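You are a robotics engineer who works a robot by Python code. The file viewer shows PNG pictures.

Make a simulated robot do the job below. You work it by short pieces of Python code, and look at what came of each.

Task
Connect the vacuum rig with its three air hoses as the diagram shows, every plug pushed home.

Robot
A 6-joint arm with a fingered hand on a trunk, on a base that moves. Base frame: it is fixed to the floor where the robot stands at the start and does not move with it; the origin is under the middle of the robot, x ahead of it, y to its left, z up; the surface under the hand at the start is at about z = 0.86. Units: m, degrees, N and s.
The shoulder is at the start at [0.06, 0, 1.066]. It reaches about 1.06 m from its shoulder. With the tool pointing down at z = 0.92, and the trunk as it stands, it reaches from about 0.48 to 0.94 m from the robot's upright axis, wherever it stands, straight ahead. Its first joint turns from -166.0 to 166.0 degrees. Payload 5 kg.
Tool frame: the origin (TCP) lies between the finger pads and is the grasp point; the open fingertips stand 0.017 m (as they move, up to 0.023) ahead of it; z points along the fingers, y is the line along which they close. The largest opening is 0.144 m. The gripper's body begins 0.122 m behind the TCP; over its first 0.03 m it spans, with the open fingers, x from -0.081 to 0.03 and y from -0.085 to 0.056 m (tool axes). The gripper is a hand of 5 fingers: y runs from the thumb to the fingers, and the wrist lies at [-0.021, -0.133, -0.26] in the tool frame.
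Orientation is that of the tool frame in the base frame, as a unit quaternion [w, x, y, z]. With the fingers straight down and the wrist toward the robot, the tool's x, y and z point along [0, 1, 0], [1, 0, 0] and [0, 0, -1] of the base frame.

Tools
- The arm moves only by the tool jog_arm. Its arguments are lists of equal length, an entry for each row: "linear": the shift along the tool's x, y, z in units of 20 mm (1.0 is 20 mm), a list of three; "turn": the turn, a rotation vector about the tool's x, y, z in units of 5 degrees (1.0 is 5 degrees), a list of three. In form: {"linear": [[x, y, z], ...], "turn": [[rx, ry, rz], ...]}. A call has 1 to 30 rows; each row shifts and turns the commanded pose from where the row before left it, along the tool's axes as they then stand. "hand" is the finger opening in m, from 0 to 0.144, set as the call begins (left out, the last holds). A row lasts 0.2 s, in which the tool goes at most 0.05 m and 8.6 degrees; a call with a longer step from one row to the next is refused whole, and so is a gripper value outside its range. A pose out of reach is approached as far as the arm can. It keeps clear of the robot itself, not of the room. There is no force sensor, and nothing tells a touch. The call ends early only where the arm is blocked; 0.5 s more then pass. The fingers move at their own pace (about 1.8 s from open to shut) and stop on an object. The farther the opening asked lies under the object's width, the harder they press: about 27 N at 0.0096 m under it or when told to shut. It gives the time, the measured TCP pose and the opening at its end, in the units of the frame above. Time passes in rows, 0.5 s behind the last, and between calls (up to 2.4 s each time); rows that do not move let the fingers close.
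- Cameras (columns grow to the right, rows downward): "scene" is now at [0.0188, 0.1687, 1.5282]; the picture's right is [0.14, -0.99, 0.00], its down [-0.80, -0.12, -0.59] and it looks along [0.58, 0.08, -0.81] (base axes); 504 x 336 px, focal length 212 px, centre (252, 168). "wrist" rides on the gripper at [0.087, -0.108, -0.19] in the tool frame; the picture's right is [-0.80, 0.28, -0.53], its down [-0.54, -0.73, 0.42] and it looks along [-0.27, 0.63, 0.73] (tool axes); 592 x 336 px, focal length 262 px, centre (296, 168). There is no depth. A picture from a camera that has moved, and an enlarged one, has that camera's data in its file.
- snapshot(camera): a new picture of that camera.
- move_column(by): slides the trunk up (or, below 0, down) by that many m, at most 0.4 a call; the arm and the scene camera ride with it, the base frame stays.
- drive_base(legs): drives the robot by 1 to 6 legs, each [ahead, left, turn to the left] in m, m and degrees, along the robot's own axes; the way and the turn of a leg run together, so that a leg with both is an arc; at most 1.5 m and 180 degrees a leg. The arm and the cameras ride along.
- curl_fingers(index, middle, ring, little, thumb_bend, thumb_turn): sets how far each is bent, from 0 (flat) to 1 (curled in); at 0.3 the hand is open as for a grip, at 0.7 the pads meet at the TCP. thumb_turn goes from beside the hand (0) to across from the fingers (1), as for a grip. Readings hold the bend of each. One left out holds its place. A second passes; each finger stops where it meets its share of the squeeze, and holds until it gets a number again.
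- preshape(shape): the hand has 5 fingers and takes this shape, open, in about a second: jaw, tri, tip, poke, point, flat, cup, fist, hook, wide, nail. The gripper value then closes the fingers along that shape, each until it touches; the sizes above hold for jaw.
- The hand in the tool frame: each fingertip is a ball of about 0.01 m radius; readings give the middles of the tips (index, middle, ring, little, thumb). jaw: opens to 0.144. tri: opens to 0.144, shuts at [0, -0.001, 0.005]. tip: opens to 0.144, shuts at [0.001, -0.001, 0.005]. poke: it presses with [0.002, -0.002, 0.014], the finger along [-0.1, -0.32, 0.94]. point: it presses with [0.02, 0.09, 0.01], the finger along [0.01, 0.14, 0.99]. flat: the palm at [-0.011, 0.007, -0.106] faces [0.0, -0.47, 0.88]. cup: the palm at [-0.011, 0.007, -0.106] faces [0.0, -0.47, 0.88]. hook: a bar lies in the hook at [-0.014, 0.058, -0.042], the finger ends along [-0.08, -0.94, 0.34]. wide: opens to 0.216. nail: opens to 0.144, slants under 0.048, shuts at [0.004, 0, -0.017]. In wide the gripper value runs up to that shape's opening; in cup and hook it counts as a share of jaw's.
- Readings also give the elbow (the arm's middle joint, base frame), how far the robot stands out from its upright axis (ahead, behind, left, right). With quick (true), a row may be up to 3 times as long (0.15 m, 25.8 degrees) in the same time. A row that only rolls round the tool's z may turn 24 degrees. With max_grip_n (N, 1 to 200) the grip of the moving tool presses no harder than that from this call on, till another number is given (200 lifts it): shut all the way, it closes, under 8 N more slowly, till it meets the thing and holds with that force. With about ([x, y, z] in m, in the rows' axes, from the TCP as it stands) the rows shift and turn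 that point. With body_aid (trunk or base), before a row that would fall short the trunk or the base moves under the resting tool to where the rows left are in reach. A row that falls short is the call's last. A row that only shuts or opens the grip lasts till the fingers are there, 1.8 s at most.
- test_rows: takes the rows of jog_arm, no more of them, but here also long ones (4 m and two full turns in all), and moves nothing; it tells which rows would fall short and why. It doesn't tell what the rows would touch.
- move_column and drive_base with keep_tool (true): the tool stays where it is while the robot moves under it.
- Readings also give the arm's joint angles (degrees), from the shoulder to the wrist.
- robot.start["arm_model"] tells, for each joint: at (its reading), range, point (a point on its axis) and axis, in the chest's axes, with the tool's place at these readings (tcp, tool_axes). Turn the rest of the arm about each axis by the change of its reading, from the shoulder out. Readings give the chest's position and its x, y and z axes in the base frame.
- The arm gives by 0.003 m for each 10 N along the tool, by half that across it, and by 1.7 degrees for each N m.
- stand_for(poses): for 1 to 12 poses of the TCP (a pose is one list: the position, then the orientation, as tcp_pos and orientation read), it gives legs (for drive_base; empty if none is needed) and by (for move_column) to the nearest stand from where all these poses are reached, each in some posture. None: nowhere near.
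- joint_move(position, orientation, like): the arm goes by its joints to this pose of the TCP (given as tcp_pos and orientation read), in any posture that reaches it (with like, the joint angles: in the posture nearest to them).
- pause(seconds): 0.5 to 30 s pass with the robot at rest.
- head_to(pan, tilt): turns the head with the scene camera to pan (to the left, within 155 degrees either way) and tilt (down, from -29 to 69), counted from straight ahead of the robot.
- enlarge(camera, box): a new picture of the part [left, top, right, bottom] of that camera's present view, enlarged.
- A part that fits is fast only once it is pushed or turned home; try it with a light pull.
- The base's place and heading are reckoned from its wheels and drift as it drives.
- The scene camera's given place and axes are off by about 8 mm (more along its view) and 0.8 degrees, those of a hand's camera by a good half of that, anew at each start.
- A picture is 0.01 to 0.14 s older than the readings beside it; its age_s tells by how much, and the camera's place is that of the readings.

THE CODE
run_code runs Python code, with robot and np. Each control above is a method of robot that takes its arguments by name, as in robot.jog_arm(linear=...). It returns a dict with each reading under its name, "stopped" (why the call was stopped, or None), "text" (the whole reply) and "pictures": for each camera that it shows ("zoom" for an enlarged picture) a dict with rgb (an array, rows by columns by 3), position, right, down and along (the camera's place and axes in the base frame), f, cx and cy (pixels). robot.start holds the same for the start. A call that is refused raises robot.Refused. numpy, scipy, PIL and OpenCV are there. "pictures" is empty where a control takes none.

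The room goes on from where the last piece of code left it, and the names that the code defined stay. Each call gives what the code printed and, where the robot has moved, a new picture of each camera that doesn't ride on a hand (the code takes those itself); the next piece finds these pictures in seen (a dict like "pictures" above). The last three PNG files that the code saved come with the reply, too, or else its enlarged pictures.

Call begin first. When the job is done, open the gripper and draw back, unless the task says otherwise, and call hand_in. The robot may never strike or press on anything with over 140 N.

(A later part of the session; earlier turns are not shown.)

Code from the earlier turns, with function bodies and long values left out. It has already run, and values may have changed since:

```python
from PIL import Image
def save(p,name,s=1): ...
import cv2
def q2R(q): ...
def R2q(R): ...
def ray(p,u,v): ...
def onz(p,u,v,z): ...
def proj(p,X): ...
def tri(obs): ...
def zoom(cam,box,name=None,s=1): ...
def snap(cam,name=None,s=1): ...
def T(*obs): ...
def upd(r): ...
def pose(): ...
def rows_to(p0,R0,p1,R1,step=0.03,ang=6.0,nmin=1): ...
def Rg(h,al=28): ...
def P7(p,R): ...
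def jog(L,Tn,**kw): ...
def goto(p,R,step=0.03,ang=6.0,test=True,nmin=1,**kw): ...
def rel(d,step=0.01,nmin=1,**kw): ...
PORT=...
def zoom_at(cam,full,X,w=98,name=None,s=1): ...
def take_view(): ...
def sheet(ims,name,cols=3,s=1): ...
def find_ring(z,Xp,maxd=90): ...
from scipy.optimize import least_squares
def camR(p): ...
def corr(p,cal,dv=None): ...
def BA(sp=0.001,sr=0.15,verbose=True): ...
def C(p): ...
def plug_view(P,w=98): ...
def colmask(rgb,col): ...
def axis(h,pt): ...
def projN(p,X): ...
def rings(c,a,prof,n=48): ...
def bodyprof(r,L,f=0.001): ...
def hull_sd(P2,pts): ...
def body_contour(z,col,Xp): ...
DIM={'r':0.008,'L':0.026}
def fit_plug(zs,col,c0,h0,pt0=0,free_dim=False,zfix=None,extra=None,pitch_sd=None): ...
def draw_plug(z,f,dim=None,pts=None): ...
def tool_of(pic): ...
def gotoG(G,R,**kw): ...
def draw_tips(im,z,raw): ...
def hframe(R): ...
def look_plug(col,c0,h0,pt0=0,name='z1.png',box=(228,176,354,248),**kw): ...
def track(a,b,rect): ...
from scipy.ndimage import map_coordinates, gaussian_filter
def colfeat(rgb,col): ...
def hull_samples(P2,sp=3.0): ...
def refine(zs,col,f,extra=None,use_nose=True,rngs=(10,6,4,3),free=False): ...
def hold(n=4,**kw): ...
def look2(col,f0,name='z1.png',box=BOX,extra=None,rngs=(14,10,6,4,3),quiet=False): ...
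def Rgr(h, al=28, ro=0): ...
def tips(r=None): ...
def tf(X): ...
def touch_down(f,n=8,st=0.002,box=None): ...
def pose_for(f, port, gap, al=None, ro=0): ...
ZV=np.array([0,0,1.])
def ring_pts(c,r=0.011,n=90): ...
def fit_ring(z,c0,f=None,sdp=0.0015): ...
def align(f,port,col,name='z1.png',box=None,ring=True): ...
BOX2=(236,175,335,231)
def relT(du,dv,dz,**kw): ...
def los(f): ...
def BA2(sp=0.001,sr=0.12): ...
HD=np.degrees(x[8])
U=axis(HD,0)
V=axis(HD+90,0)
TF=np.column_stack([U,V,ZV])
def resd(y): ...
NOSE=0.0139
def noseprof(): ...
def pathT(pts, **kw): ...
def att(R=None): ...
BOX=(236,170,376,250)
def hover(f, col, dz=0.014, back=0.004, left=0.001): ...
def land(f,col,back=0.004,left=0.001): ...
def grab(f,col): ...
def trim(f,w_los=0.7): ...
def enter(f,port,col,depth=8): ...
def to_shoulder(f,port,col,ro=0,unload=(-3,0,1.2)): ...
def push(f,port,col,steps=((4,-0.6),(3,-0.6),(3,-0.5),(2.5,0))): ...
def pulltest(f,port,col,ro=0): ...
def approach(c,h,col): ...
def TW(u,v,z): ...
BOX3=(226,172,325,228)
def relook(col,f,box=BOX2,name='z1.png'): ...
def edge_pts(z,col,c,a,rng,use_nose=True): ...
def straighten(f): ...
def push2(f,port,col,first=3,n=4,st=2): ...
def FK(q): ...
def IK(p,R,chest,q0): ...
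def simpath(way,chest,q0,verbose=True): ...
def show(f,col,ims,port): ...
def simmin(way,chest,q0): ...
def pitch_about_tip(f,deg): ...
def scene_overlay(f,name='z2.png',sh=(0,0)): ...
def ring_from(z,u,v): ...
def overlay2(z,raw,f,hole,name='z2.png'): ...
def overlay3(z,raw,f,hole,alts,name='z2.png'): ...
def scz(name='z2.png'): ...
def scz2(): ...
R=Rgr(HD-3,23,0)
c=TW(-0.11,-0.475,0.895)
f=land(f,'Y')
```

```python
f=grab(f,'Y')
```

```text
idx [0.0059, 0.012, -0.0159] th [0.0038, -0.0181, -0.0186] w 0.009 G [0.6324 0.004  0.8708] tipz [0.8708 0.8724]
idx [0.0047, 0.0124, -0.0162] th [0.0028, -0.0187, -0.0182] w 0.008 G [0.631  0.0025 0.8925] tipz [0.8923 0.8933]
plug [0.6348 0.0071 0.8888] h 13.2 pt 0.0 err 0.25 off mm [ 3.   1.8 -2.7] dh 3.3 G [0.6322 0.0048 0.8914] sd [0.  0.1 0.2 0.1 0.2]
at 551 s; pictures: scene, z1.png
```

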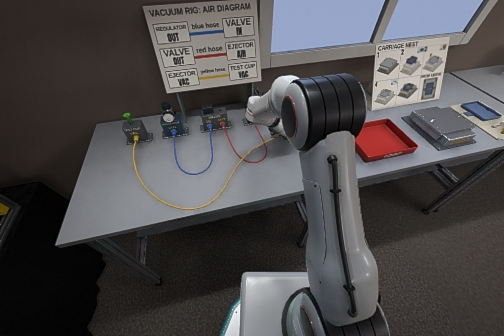

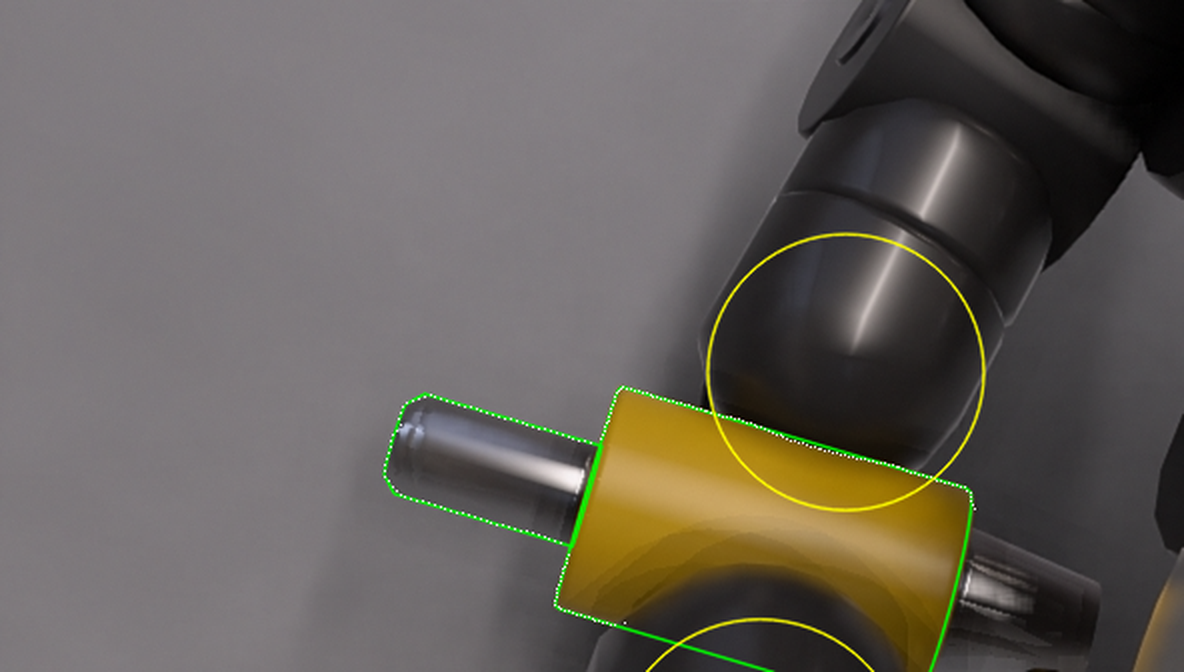

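```python
PORT['vac']=PORT['vac']-V*0.0019
def fit_ring(z,c0,f=None,sdp=0.0015):
    g=gaussian_filter(z['rgb'].astype(np.float32)[...,0]*0.3+z['rgb'].astype(np.float32)[...,2]*0.7,0.8)
    def I(P): return map_coordinates(g,[P[:,1]-0.5,P[:,0]-0.5],order=1,mode='nearest')
    P=projN(z,ring_pts(c0)); pts,n=hull_samples(P,2.0)
    occ=[projN(z,rings(f['c'],axis(f['h'],f['pt']),pr)) for pr in (noseprof(),bodyprof(DIM['r'],DIM['L']))] if f else []
    def vis(P):
        ok=np.ones(len(P),bool)
        for o in occ: ok&=hull_sd(o,P)>4
        return ok
    eu=proj(z,c0+U*0.001)-proj(z,c0); ev=proj(z,c0+V*0.001)-proj(z,c0); best=(-1e9,None)
    for du in np.arange(-1.7,1.71,0.1):
        for dv in np.arange(-3,3.01,0.15):
            d=du*eu+dv*ev; s=np.clip(I(pts+d-1.5*n)-I(pts+d+1.5*n),-6,6).mean()
            if s>best[0]: best=(s,d)
    o,dd=ray(z,*(proj(z,c0)+best[1])); c=o+dd*np.linalg.norm(c0-o)
    for rng in (3,2,2):
        pts,n=hull_samples(projN(z,ring_pts(c)),1.5); ok=vis(pts); pts,n=pts[ok],n[ok]; t=np.arange(-rng,rng+.01,0.25)
        S=map_coordinates(g,[pts[:,1,None]-0.5+n[:,1,None]*t,pts[:,0,None]-0.5+n[:,0,None]*t],order=1,mode='nearest')
        D=-np.gradient(S,axis=1)*4; j=D.argmax(1); ok=(j>0)&(j<len(t)-1)&(D.max(1)>1.5); E=(pts+n*t[j][:,None])[ok]
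        def res(x):
            o=hull_sd(projN(z,ring_pts(x)),E); return np.r_[np.sign(o)*0.5*np.sqrt(np.log1p((o/0.5)**2))/0.7,(x-c0)/sdp]
        s=least_squares(res,c,x_scale=0.001); c=s.x
    return c,E,best[0],np.sqrt(np.diag(TF.T@np.linalg.inv(s.jac.T@s.jac)@TF))*1000
p,R=pose_for(f,'vac',0.06,ro=20); goto(p+[0,0,0.008],R,step=0.008,ang=3)
f=look2('Y',f,box=BOX2,name=None)
p,R=pose_for(f,'vac',0.012,ro=20); goto(p,R,step=0.006,ang=3)
f=align(f,'vac','Y',box=BOX3); los(f)
def scene_pic():
    full=C(snap('scene')); u,v=proj(full,PORT['vac']); raw=zoom('scene',[u-24,v-12,u+18,v+16]); return C(raw),raw
zs,raws=scene_pic(); print(proj(zs,PORT['vac'])*3)
Image.fromarray((255*(raws['rgb']/255.)**0.65).astype(np.uint8)).resize((1512,1008),Image.BICUBIC).save('z2.png')
```

```text
plug [0.6519 0.0556 0.9024] h 12.8 pt -0.7 err 0.24 off mm [ 3.   2.7 -2.1] dh 2.2 G [0.6494 0.0524 0.9045] sd [0.  0.  0.3 0.1 0.3]
plug [0.6949 0.067  0.8967] h 13.8 pt 0.0 err 0.28 off mm [ 3.   2.7 -1.6] dh 1.8 G [0.6925 0.0638 0.8982] sd [0.  0.  0.3 0.1 0.3]
tip-port by arm (u,v,z) mm [-12.4   1.1   0.7]
tip-ring by picture mm [-11.8   0.1   1.7] ring-port [-0.6  0.9 -1. ] score 6.0 sd [0.1 0.1 0.7]
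perp: pic -0.1 arm 1.0 | along LOS: pic 1.7 arm 0.8
[866.9996 434.3505]
at 555 s; pictures: scene, z1.png, z2.png
```

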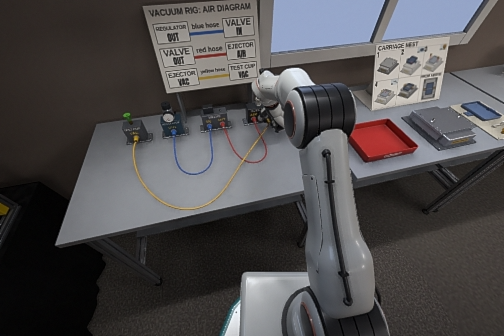

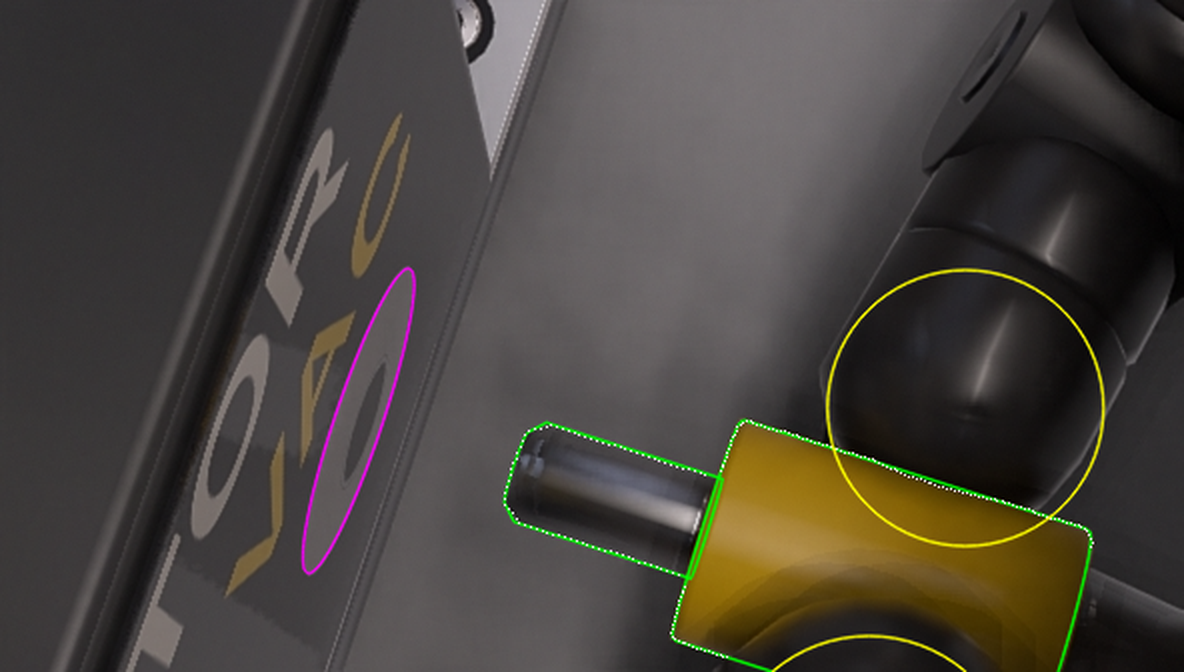

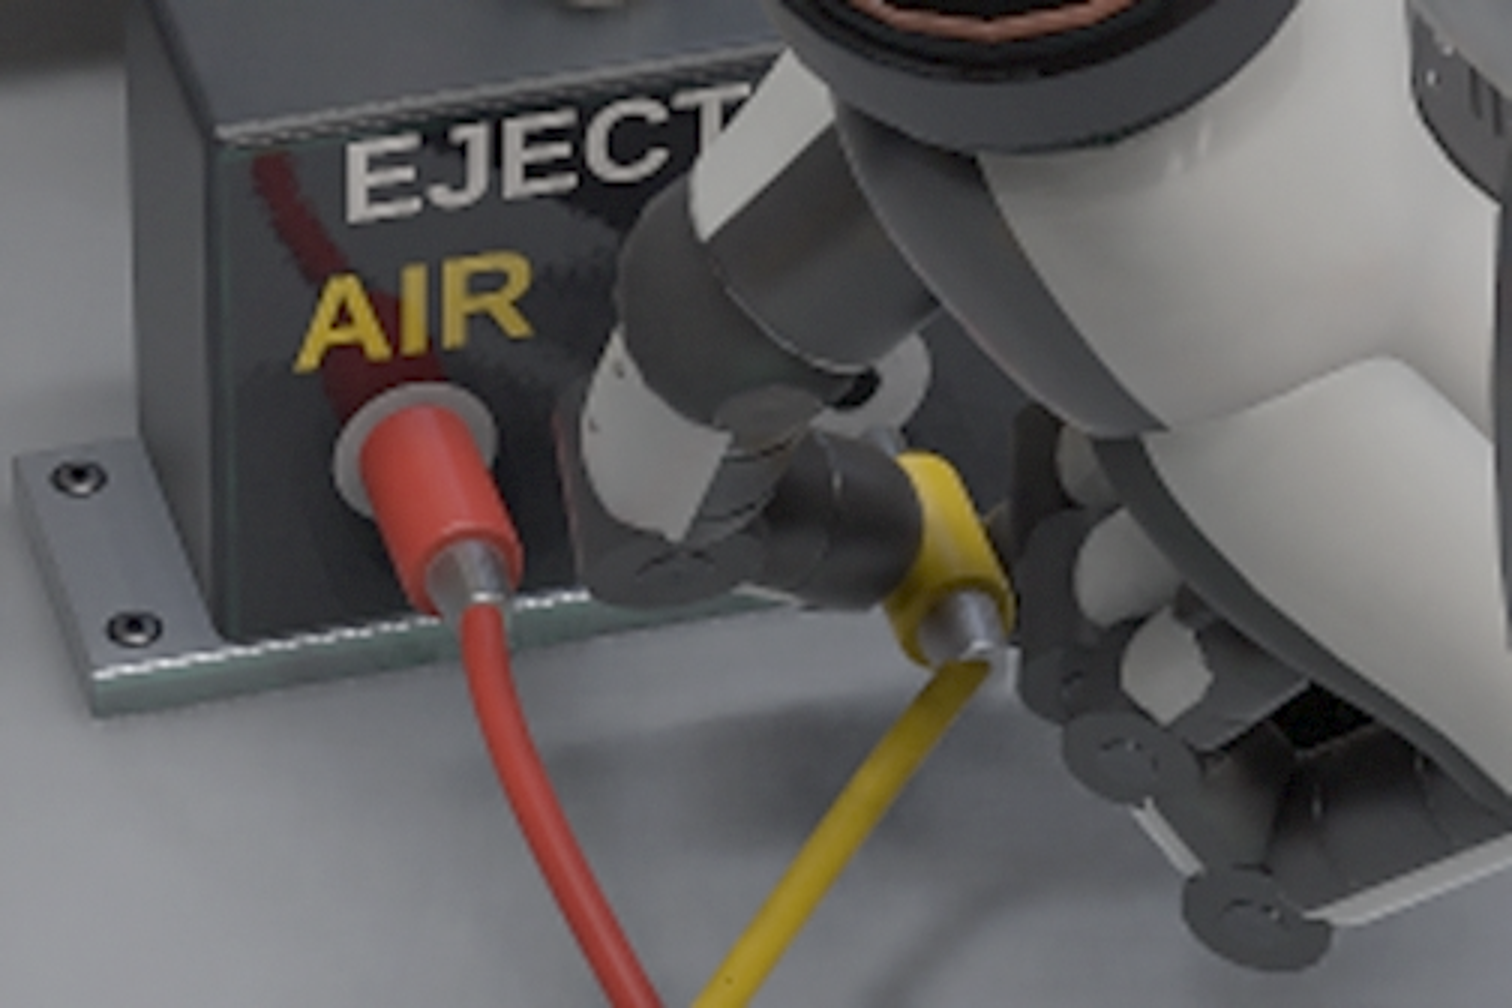

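```python
def overlay4(z,raw,f,hole,alts,name='z2.png'):
    K=10; sh=np.array(hole)/3-proj(z,f['ring']); im0=np.array(Image.fromarray(raw['rgb']).resize((504*K,336*K),Image.BICUBIC)); im0=(255*(im0/255.)**0.55).astype(np.uint8); out=[]
    x0,y0=int(hole[0]/3*K-280),int(hole[1]/3*K-200)
    for alt in alts:
        im=im0.copy()
        if alt is not None:
            dz,pt=alt; a=axis(f['h'],f['pt']+pt); c=f['c']+ZV*dz/1000
            for P in (rings(c,a,bodyprof(DIM['r'],DIM['L'])),rings(c,a,noseprof()),ring_pts(f['ring']),ring_pts(f['ring'],0.0036)):
                P=(projN(z,P)+sh)*K-0.5
                cv2.polylines(im,[np.round(cv2.convexHull(P.astype(np.float32))*16).astype(np.int32)],True,(255,0,0),2,cv2.LINE_AA,4)
            print(alt,'tip-ring',np.round(TF.T@(c+a*(DIM['L']/2+NOSE)-f['ring'])*1000,1))
        out.append(im[y0:y0+1250,x0:x0+900])
    Image.fromarray(np.hstack(out)).resize((520*len(alts),722),Image.LANCZOS).save(name)
overlay4(zs,raws,f,(852,384),[None,(0,0),(-1.5,0)])
```

```text
(0, 0) tip-ring [-11.8   0.1   1.7]
(-1.5, 0) tip-ring [-11.8   0.1   0.2]
at 555 s; pictures: z2.png
```

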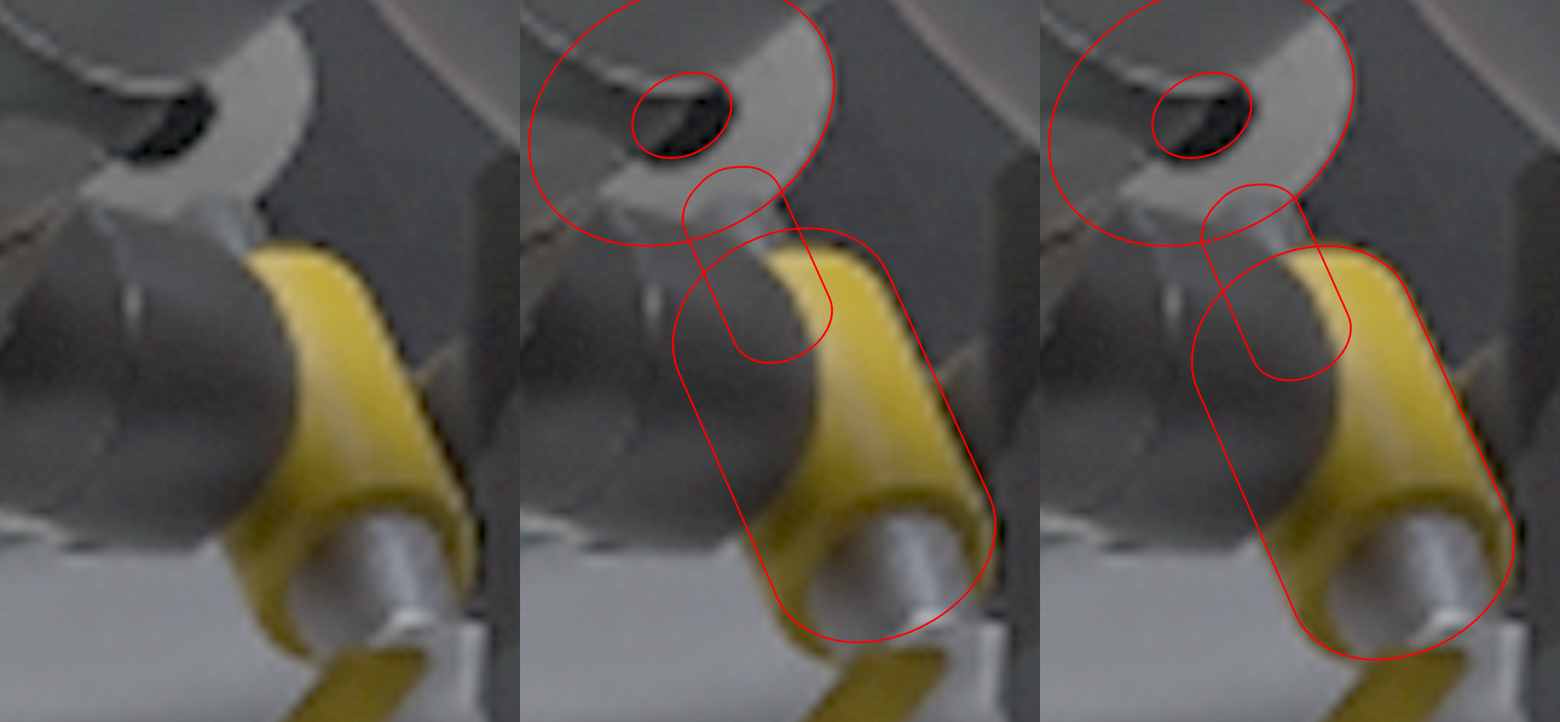

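```python
relT(8.5,-0.3,0.3,step=0.002); f=align(f,'vac','Y',box=BOX3); los(f)
zs,raws=scene_pic(); print(proj(zs,PORT['vac'])*3)
overlay4(zs,raws,f,(853,385.5),[None,(0,0),(-1.5,0)])
```

```text
plug [0.7047 0.0677 0.8968] h 13.7 pt 0.1 err 0.29 off mm [ 3.   2.7 -1.3] dh 1.8 G [0.7023 0.0644 0.8981] sd [0.  0.  0.3 0.1 0.3]
tip-port by arm (u,v,z) mm [-2.7 -0.7  0.8]
tip-ring by picture mm [-2.8 -0.8  0.4] ring-port [0.1 0.1 0.4] score 6.0 sd [0.1 0.1 1. ]
perp: pic -0.8 arm -0.8 | along LOS: pic 0.3 arm 0.7
[867.0923 434.5902]
(0, 0) tip-ring [-2.8 -0.8  0.4]
(-1.5, 0) tip-ring [-2.8 -0.8 -1.1]
at 556 s; pictures: scene, z1.png, z2.png
```

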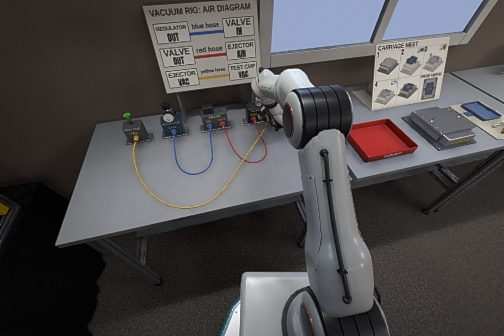

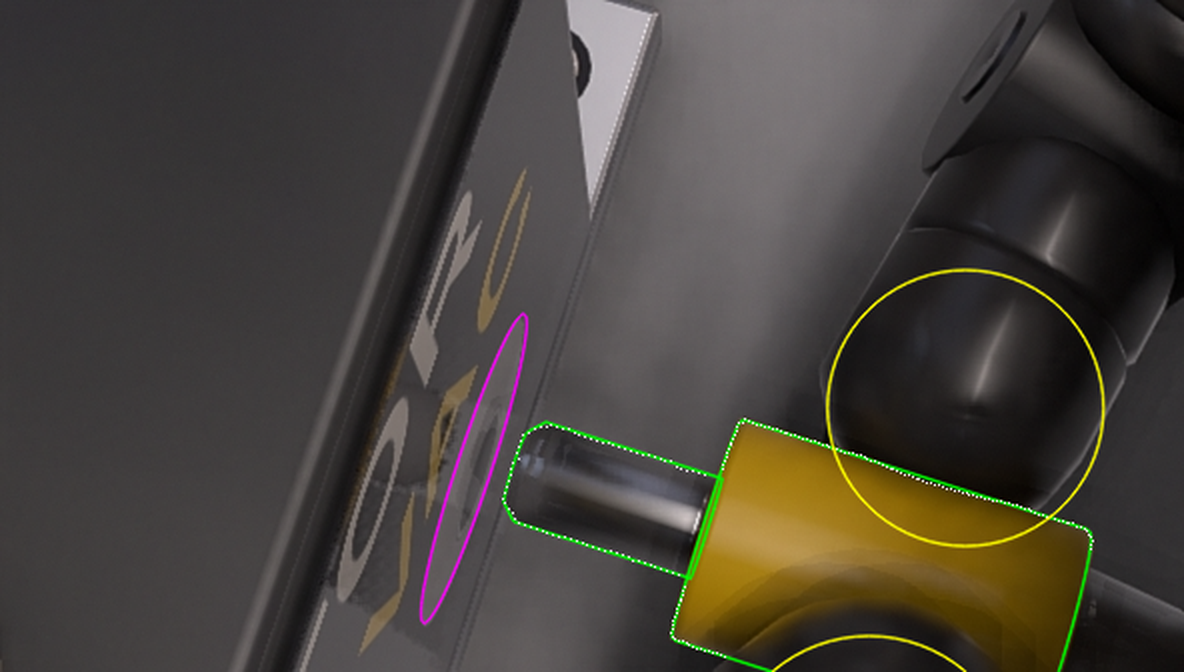

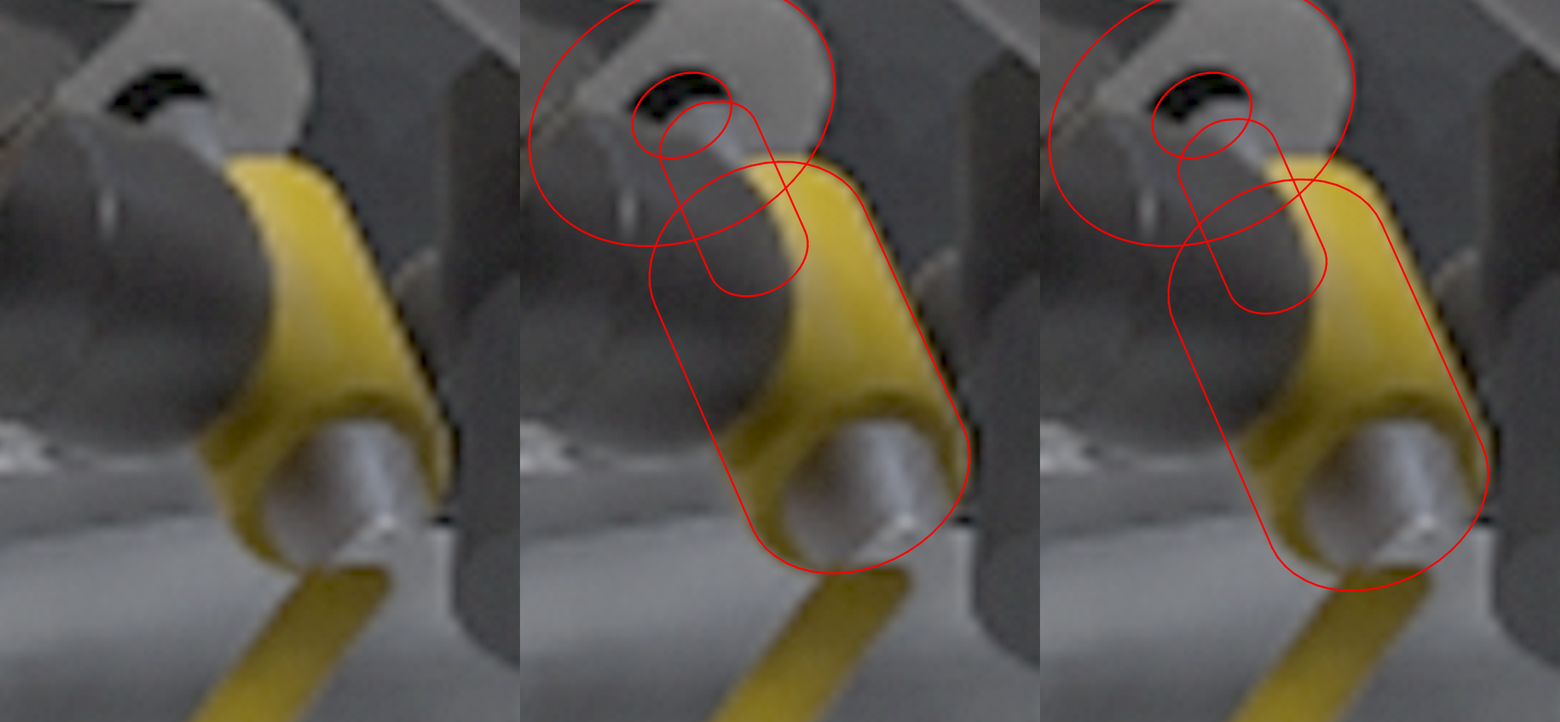

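```python
relT(1.3,0.6,-0.4,step=0.001); f=align(f,'vac','Y',box=BOX3,name=None); los(f); r1=f['raw']['rgb']
e=f['e']*1000; dv=float(np.clip(-e[1]*0.7,-0.5,0.5)) if abs(e[1])<1.5 else 0
relT(4.5,dv,-0.1,step=0.001); f=align(f,'vac','Y',box=BOX3,ring=False,name=None); tips()
sheet([r1,f['raw']['rgb']],'s.png',2,1.3); scz()
```

```text
plug [0.706  0.0691 0.8961] h 13.7 pt -0.0 err 0.25 off mm [ 3.   2.7 -1.4] dh 1.7 G [0.7036 0.0658 0.8975] sd [0.  0.  0.3 0.1 0.3]
tip-port by arm (u,v,z) mm [-1.1  0.3  0. ]
tip-ring by picture mm [-1.  -0.2 -0.8] ring-port [-0.   0.5  0.8] score 5.8 sd [0.1 0.1 1.1]
perp: pic -0.1 arm 0.3 | along LOS: pic -0.8 arm 0.1
plug [0.7095 0.071  0.8965] h 12.9 pt 0.1 err 0.25 off mm [ 2.9  2.6 -1.6] dh 0.9 G [0.7072 0.0679 0.898 ] sd [0.  0.  0.2 0.1 0.3]
tip-port by arm (u,v,z) mm [2.7 0.9 0.5]
idx [0.0047, 0.0124, -0.0162] th [0.0042, -0.0182, -0.0187] w 0.0088 G [0.7055 0.0674 0.8984] tipz [0.8939 0.9064]
at 559 s; pictures: scene, s.png, z2.png
```

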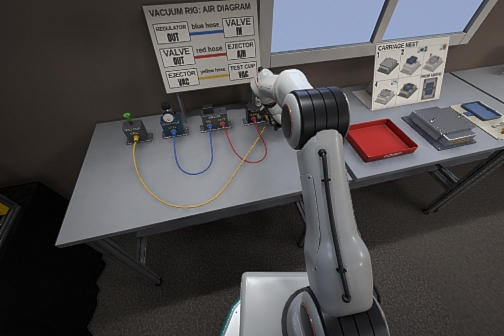

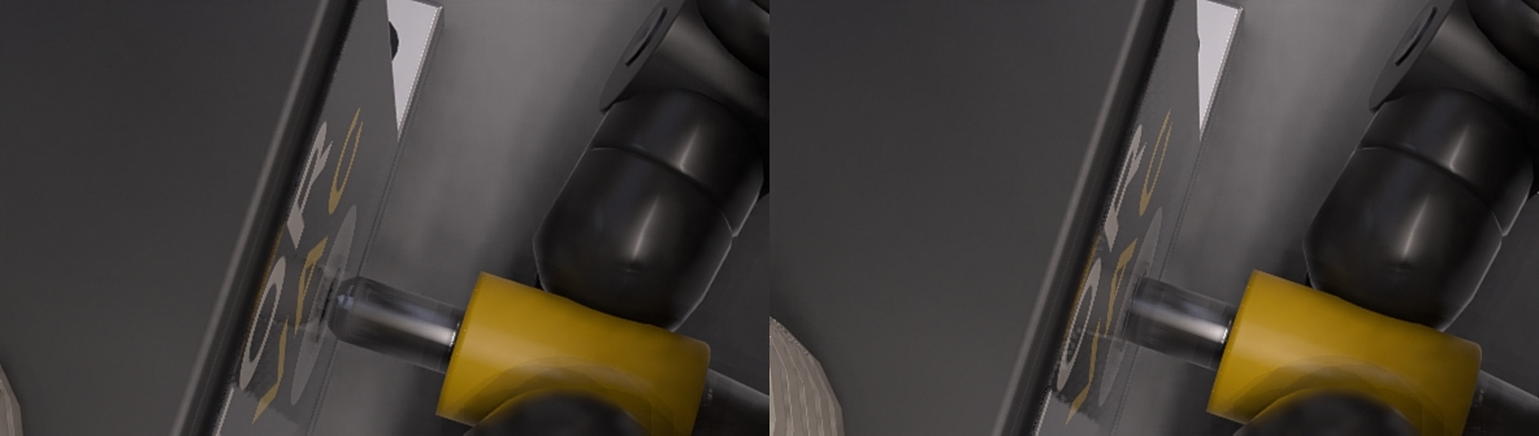

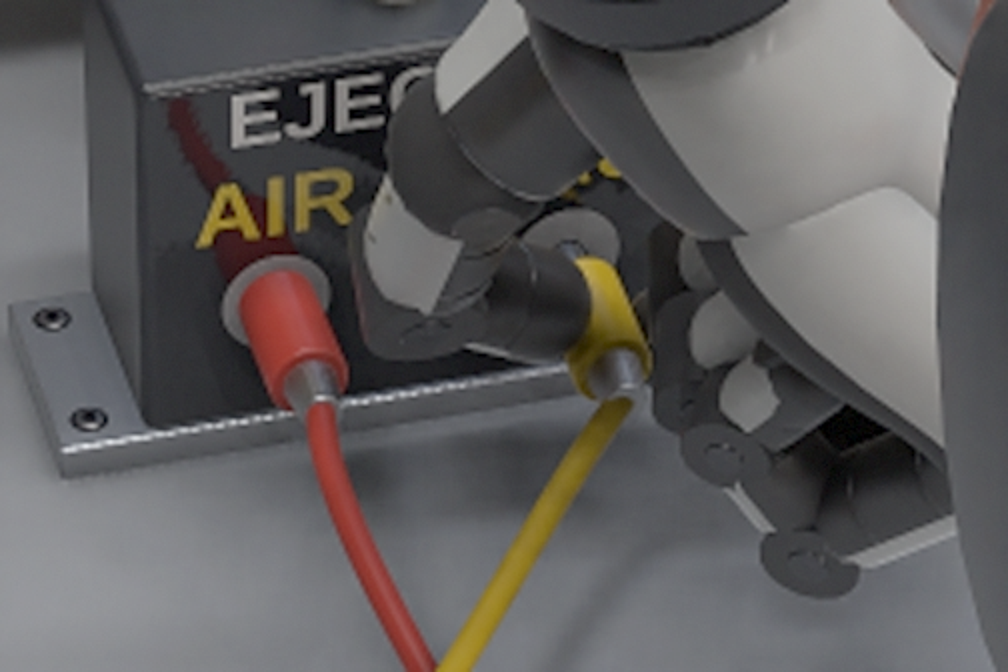

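```python
ims=[]
for du,dv,dz in ((4,-0.3,-0.3),(3,0,-0.4),(2.5,0,-0.4)):
    relT(du,dv,dz,step=0.0015); f=show(f,'Y',ims,'vac')
tips(); sheet(ims,'s.png',2,1.3); scz()
```

```text
plug [0.7133 0.0715 0.8965] h 14.7 pt 1.0 err 0.23 off mm [ 2.8  2.5 -0.1] dh 2.6 G [0.7111 0.0685 0.8966] sd [0.  0.  0.2 0.1 0.4]
   body front [-7.3  1.1  0.5]
plug [0.7147 0.0708 0.8964] h 16.6 pt 1.5 err 0.21 off mm [ 2.3  2.5 -0. ] dh 4.8 G [0.7129 0.0678 0.8964] sd [0.  0.  0.2 0.2 1.1]
   body front [-6.2  0.   0.4]
plug [0.7151 0.0709 0.8965] h 16.6 pt 1.4 err 0.32 off mm [ 1.5  2.3 -0.4] dh 4.8 G [0.714  0.0683 0.8969] sd [0.  0.  0.2 0.1 0.5]
   body front [-5.8  0.1  0.5]
idx [0.0065, 0.0125, -0.016] th [0.0017, -0.0173, -0.0188] w 0.0083 G [0.713  0.0672 0.8966] tipz [0.8926 0.9034]
at 562 s; pictures: scene, s.png, z2.png
```

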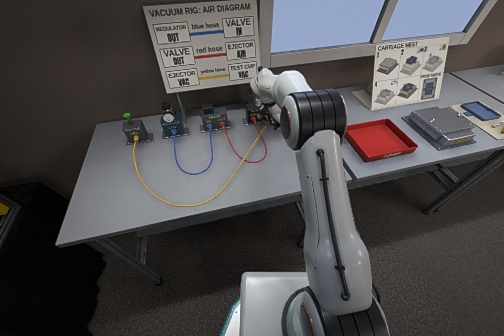

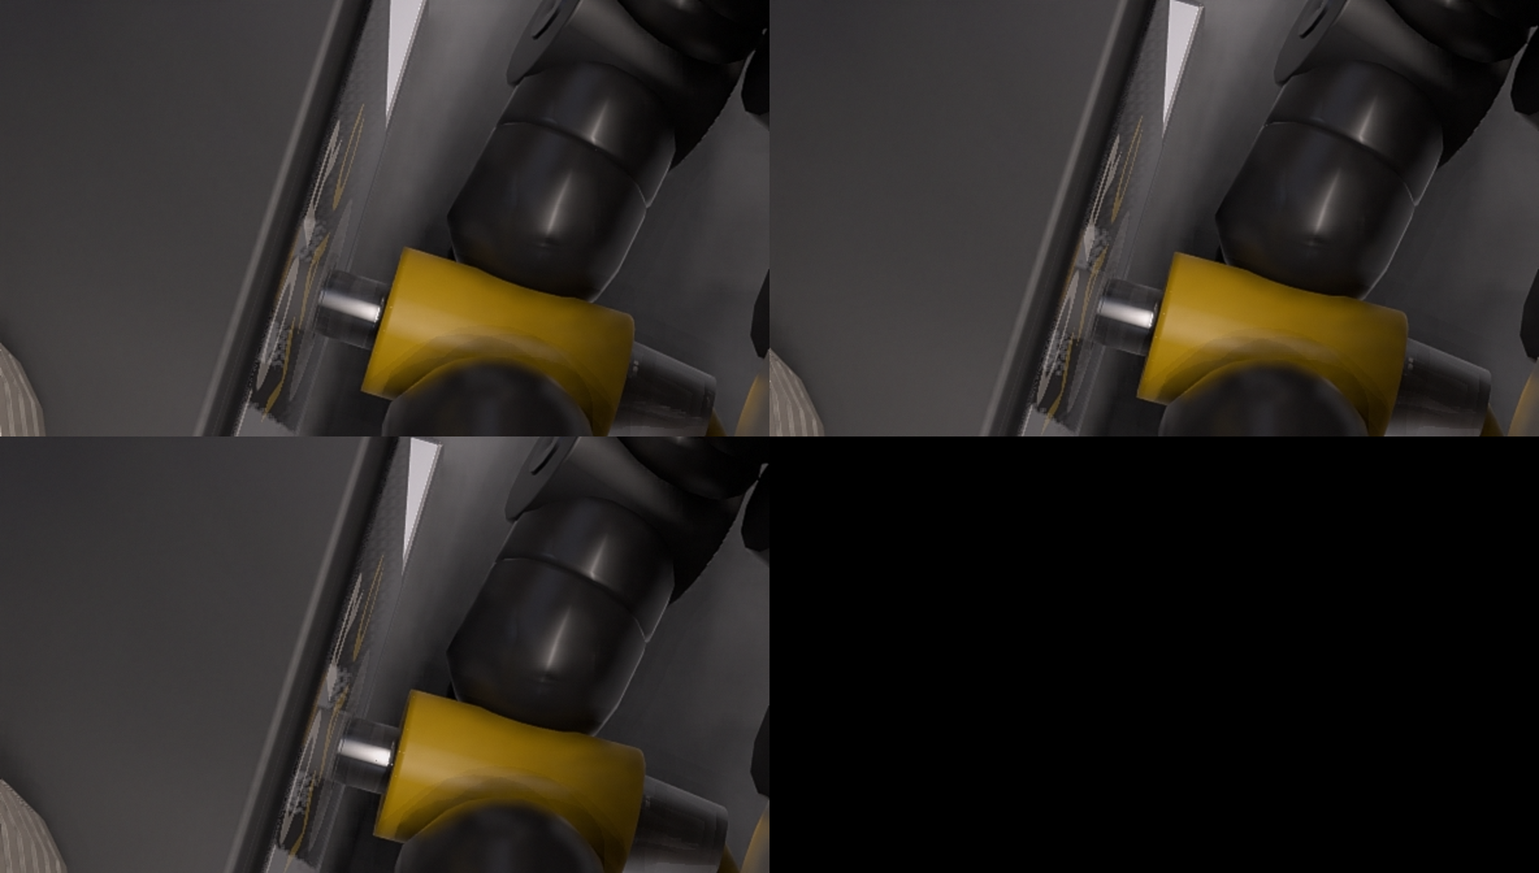

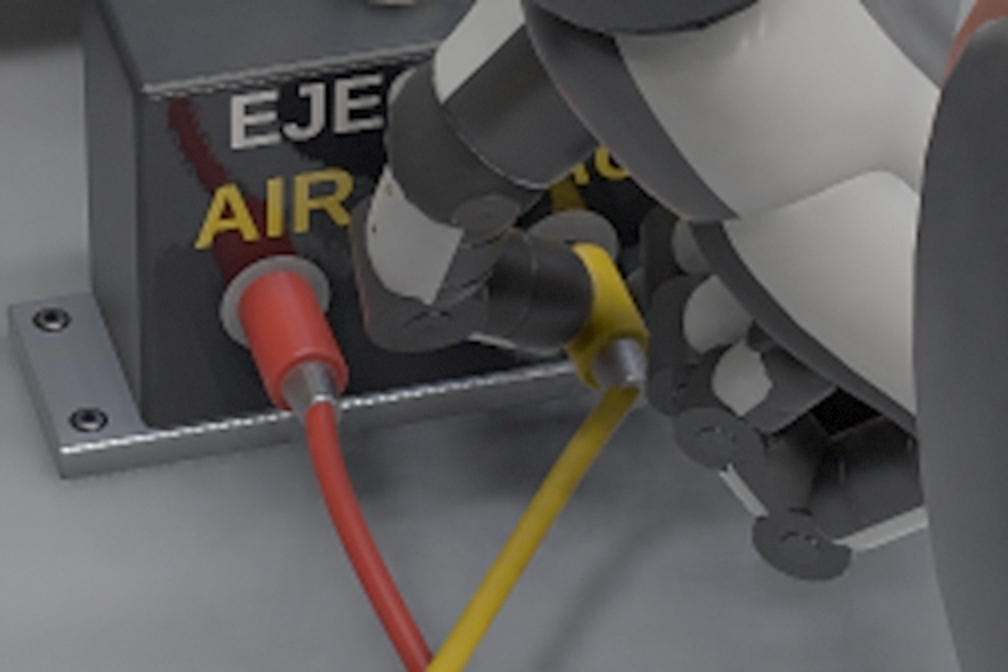

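```python
f=to_shoulder(f,'vac','Y',ro=20,unload=(-4,0.4,0.9)); scz()
```

```text
plug [0.7151 0.0732 0.8965] h 13.2 pt 0.6 err 0.22 off mm [ 2.1  2.1 -0.7] dh 1.2 G [0.7134 0.0707 0.8972] sd [0.  0.  0.1 0.1 0.5]
   body front [-5.2  2.3  0.5]
plug [0.7142 0.0718 0.8964] h 13.4 pt 1.5 err 0.15 off mm [20.2  2.4 -1.4] dh -0.2 G [0.6951 0.0647 0.8978] sd [0.  0.  0.1 0.1 0.4]
   body front [-6.4  1.2  0.4]
residual [ 0.2299  0.5771 -1.1143]
idx [0.0048, 0.0105, -0.0154] th [0.0033, -0.0157, -0.0171] w 0.0029 G [0.6936 0.0644 0.8979] tipz [0.8934 0.9034]
plug [0.7142 0.0713 0.8964] h 13.9 pt 0.5 err 0.19 off mm [20.7  2.  -1.5] dh 0.3 G [0.6945 0.0645 0.8978] sd [0.  0.  0.1 0.1 0.4]
   body front [-6.5  0.6  0.4]
at 569 s; pictures: scene, s.png, z2.png
```

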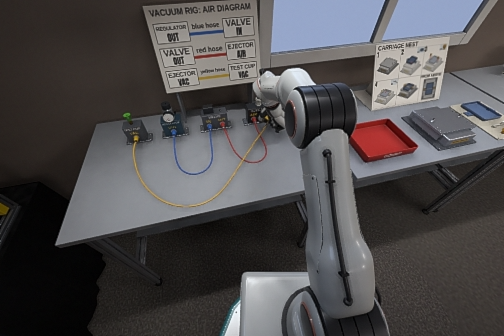

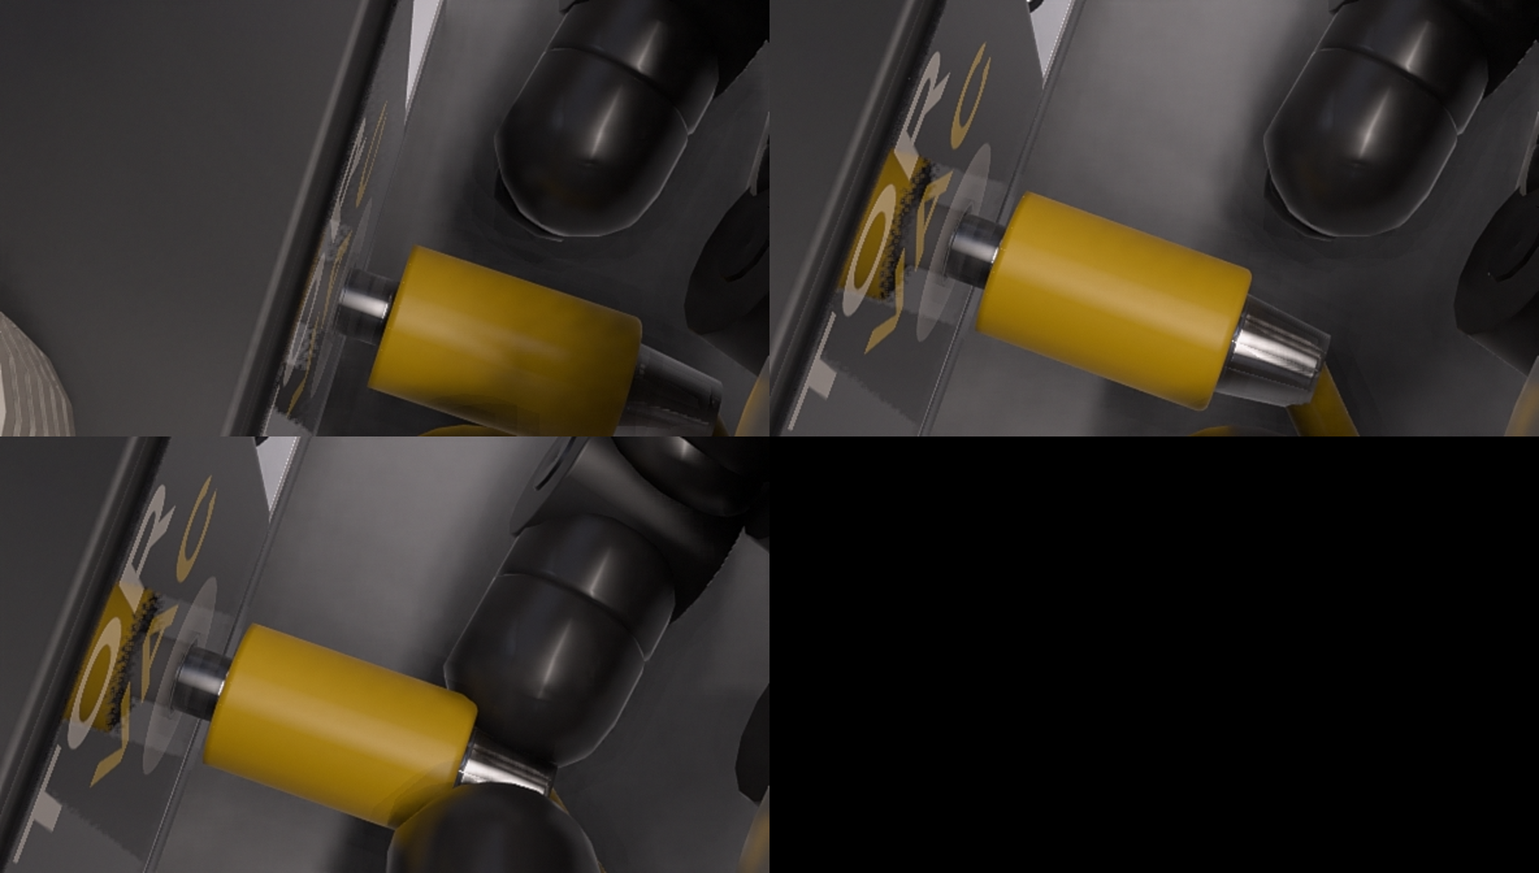

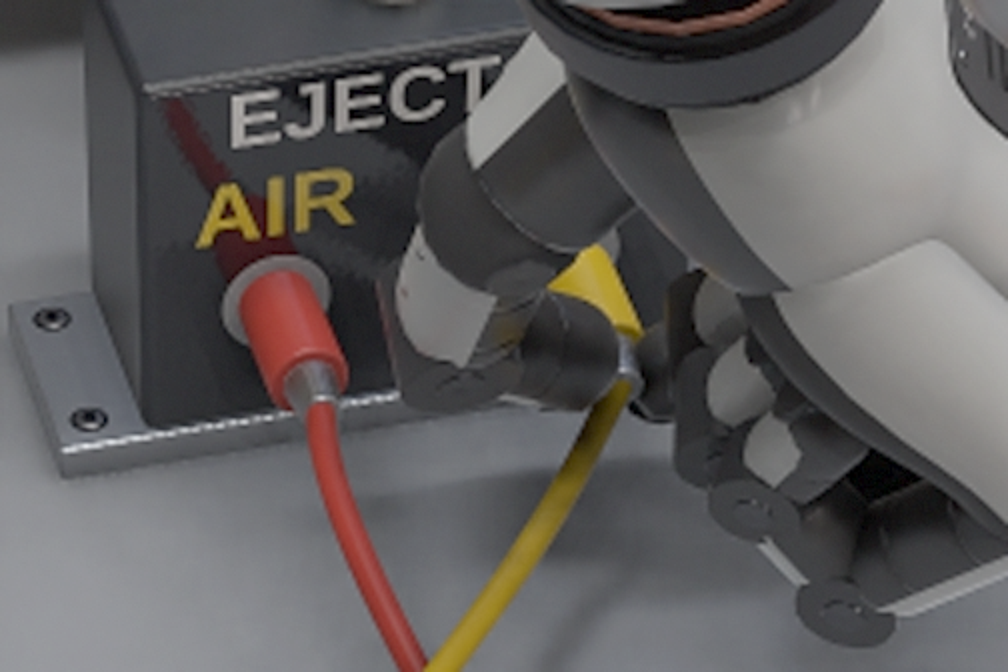

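```python
relT(0,0.2,-0.8,step=0.001)
f=push2(f,'vac','Y',first=4,n=4,st=2)
```

```text
plug [0.7152 0.0714 0.896 ] h 15.1 pt 2.3 err 0.23 off mm [20.7  1.7  0.9] dh 1.8 G [0.6954 0.065  0.895 ] sd [0.  0.  0.1 0.1 0.5]
   body front [-5.5  0.5 -0. ]
plug [0.7154 0.0696 0.8955] h 15.8 pt 3.3 err 0.26 off mm [20.   2.1  1.5] dh 2.6 G [0.6964 0.063  0.8941] sd [0.  0.  0.1 0.1 0.5]
   body front [-5.7 -1.3 -0.5]
plug [0.7158 0.0708 0.8958] h 16.3 pt 2.8 err 0.24 off mm [19.7  2.3  1. ] dh 3.4 G [0.6971 0.0641 0.8948] sd [0.  0.  0.1 0.1 0.4]
   body front [-5.1 -0.3 -0.2]
plug [0.7159 0.0709 0.8958] h 16.6 pt 2.6 err 0.23 off mm [19.4  2.3  1.1] dh 3.7 G [0.6976 0.0644 0.8947] sd [0.  0.  0.1 0.1 0.4]
   body front [-4.9 -0.1 -0.2]
idx [0.0047, 0.01, -0.0158] th [0.0008, -0.0142, -0.0177] w 0.0013 G [0.6976 0.0634 0.8935] tipz [0.8894 0.8981]
at 573 s; pictures: scene, s.png
```

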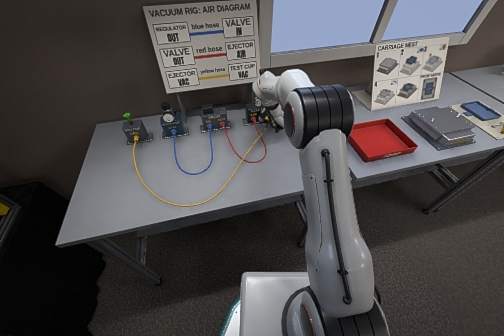

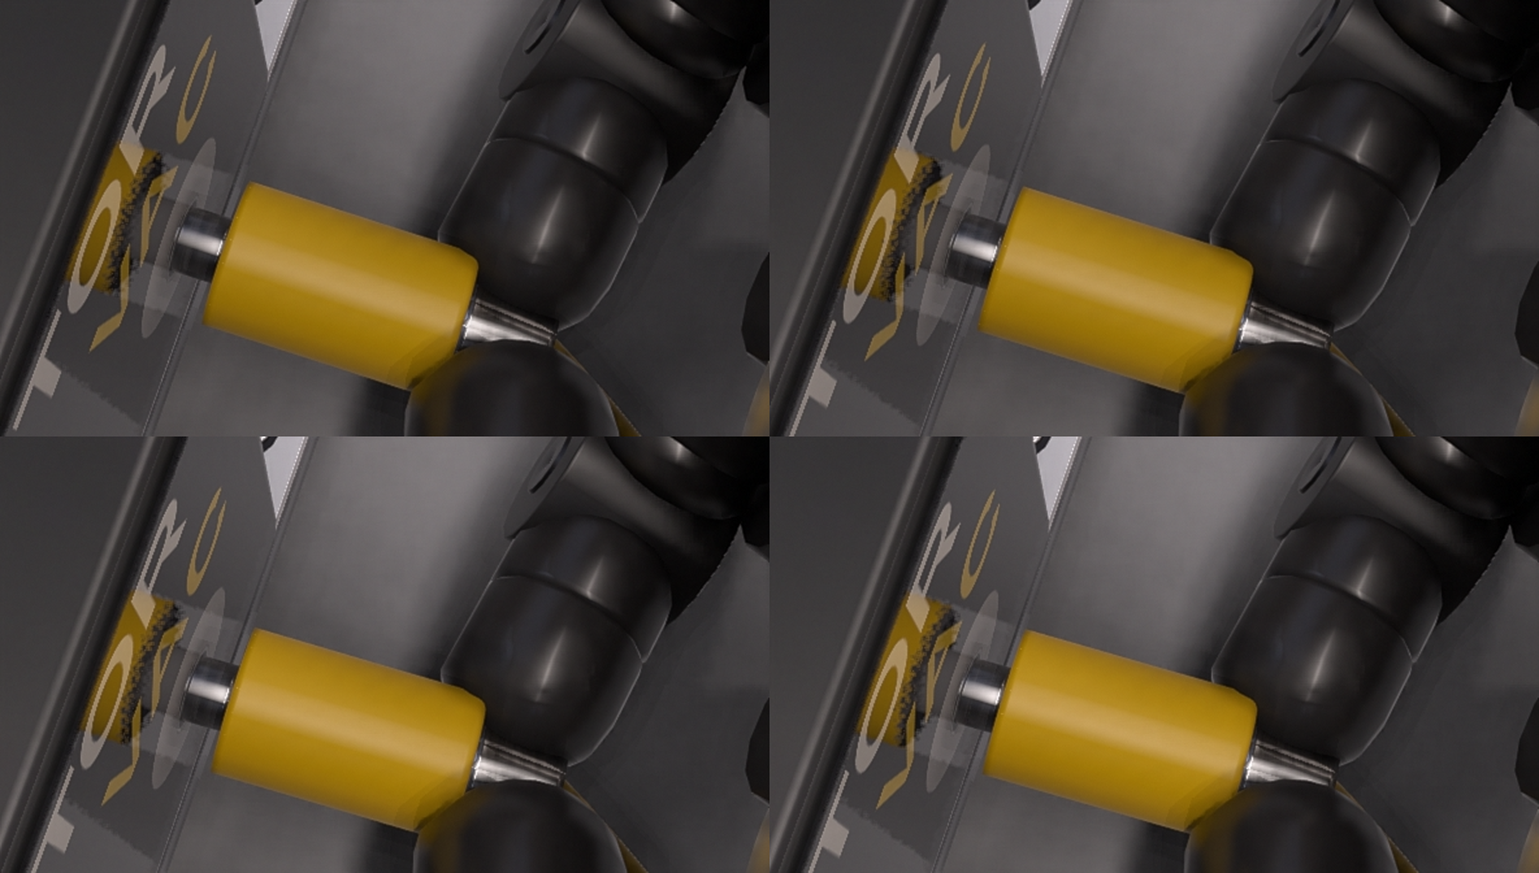

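```python
ims=[]
relT(-3,1.0,2.0,step=0.001); f=show(dict(c=f['c'],h=f['h'],pt=f['pt']),'Y',ims,'vac')
relT(2,0.3,0.2,step=0.001); f=show(dict(c=f['c'],h=f['h'],pt=f['pt']),'Y',ims,'vac')
tips(); sheet(ims,'s.png',2,1.3)
```

```text
plug [0.7206 0.0725 0.896 ] h 14.3 pt -0.2 err 0.22 off mm [20.6  1.4 -0. ] dh 1.3 G [0.7009 0.0665 0.896 ] sd [0.  0.  0.1 0.1 0.4]
   body front [ 0.   0.2 -0. ]
plug [0.7206 0.0727 0.8961] h 14.3 pt 0.6 err 0.22 off mm [20.5  1.4 -0. ] dh 1.4 G [0.7009 0.0667 0.8962] sd [0.  0.  0.1 0.1 0.5]
   body front [0.  0.5 0.1]
idx [0.0051, 0.0097, -0.0149] th [0.001, -0.0139, -0.0184] w 0.001 G [0.6994 0.0657 0.8962] tipz [0.8917 0.9014]
at 575 s; pictures: scene, s.png
```

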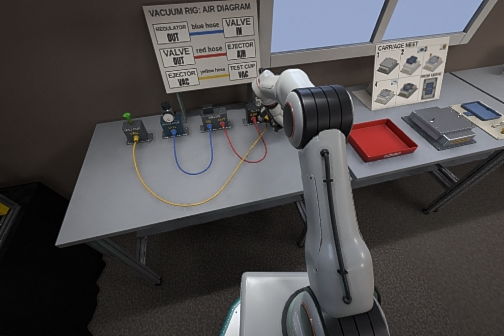

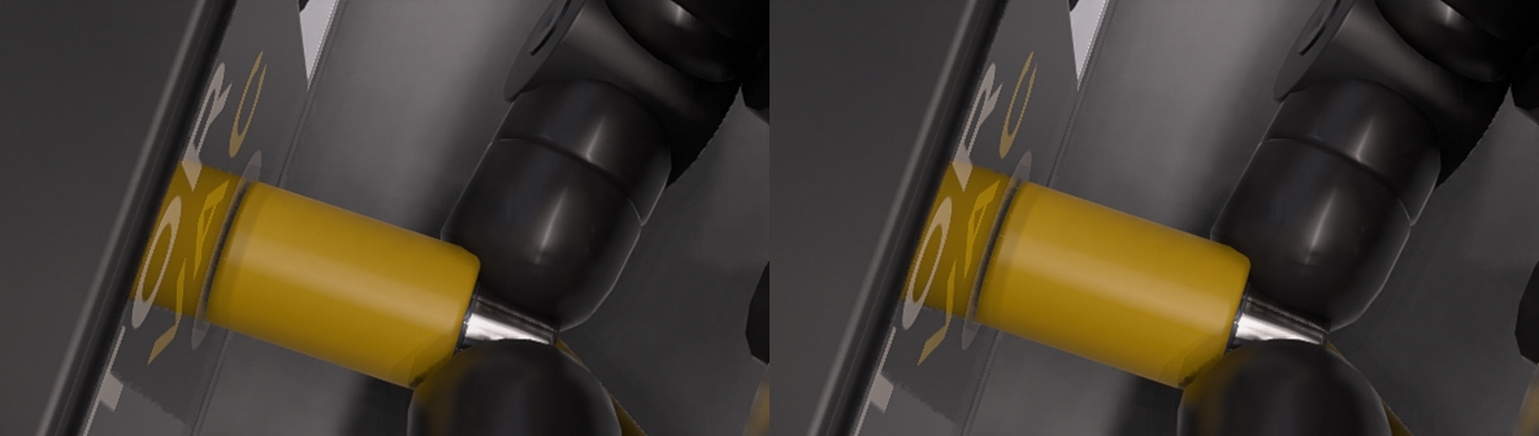

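```python
ims=[]
relT(2.5,0,0,step=0.0012); f=show(dict(c=f['c'],h=HD,pt=0),'Y',ims,'vac')
relT(-6.5,0,0.4,step=0.002); hold(5,hand=0.028); f=show(dict(c=f['c'],h=HD,pt=0),'Y',ims,'vac')
sheet(ims,'z1.png',2,1.3)
f=pulltest(f,'vac','Y',ro=20)
```

```text
plug [0.7205 0.0726 0.8961] h 14.2 pt 0.4 err 0.22 off mm [20.3  1.4 -0.1] dh 1.4 G [0.701  0.0667 0.8961] sd [0.  0.  0.1 0.1 0.5]
   body front [-0.1  0.3  0.1]
plug [0.7202 0.0729 0.8966] h 14.2 pt -2.8 err 0.18 off mm [20.4 -0.4 -3.7] dh 0.4 G [0.7003 0.0684 0.9003] sd [0.  0.  0.1 0.1 0.4]
   body front [-0.3  0.7  0.6]
plug [0.7202 0.0718 0.8974] h 14.3 pt -2.3 err 0.23 off mm [6.2 1.1 1.7] dh 0.6 G [0.7144 0.0693 0.8957] sd [0.  0.  0.1 0.1 0.5]
   body front [-0.5 -0.3  1.4]
idx [0.0053, 0.0132, -0.0145] th [0.0037, -0.018, -0.018] w 0.0082 G [0.713  0.0687 0.8972] tipz [0.8912 0.9044]
plug [0.721  0.0717 0.8973] h 16.2 pt 0.1 err 0.25 off mm [6.  0.7 0.8] dh 2.7 G [0.7153 0.0696 0.8965] sd [0.  0.  0.2 0.1 0.5]
   body front [ 0.2 -0.6  1.3]
plug [0.7207 0.0736 0.8972] h 15.8 pt -0.7 err 0.24 off mm [ 6.7  0.6 -0.1] dh 2.1 G [0.7144 0.0714 0.8973] sd [0.  0.  0.2 0.1 0.5]
   body front [0.4 1.2 1.2]
plug [0.722  0.0736 0.8966] h 14.9 pt -2.1 err 0.21 off mm [7.4 1.  0.2] dh 1.2 G [0.715  0.0708 0.8964] sd [0.  0.  0.1 0.1 0.7]
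   body front [1.6 0.9 0.6]
at 589 s; pictures: scene, z1.png, s.png
```

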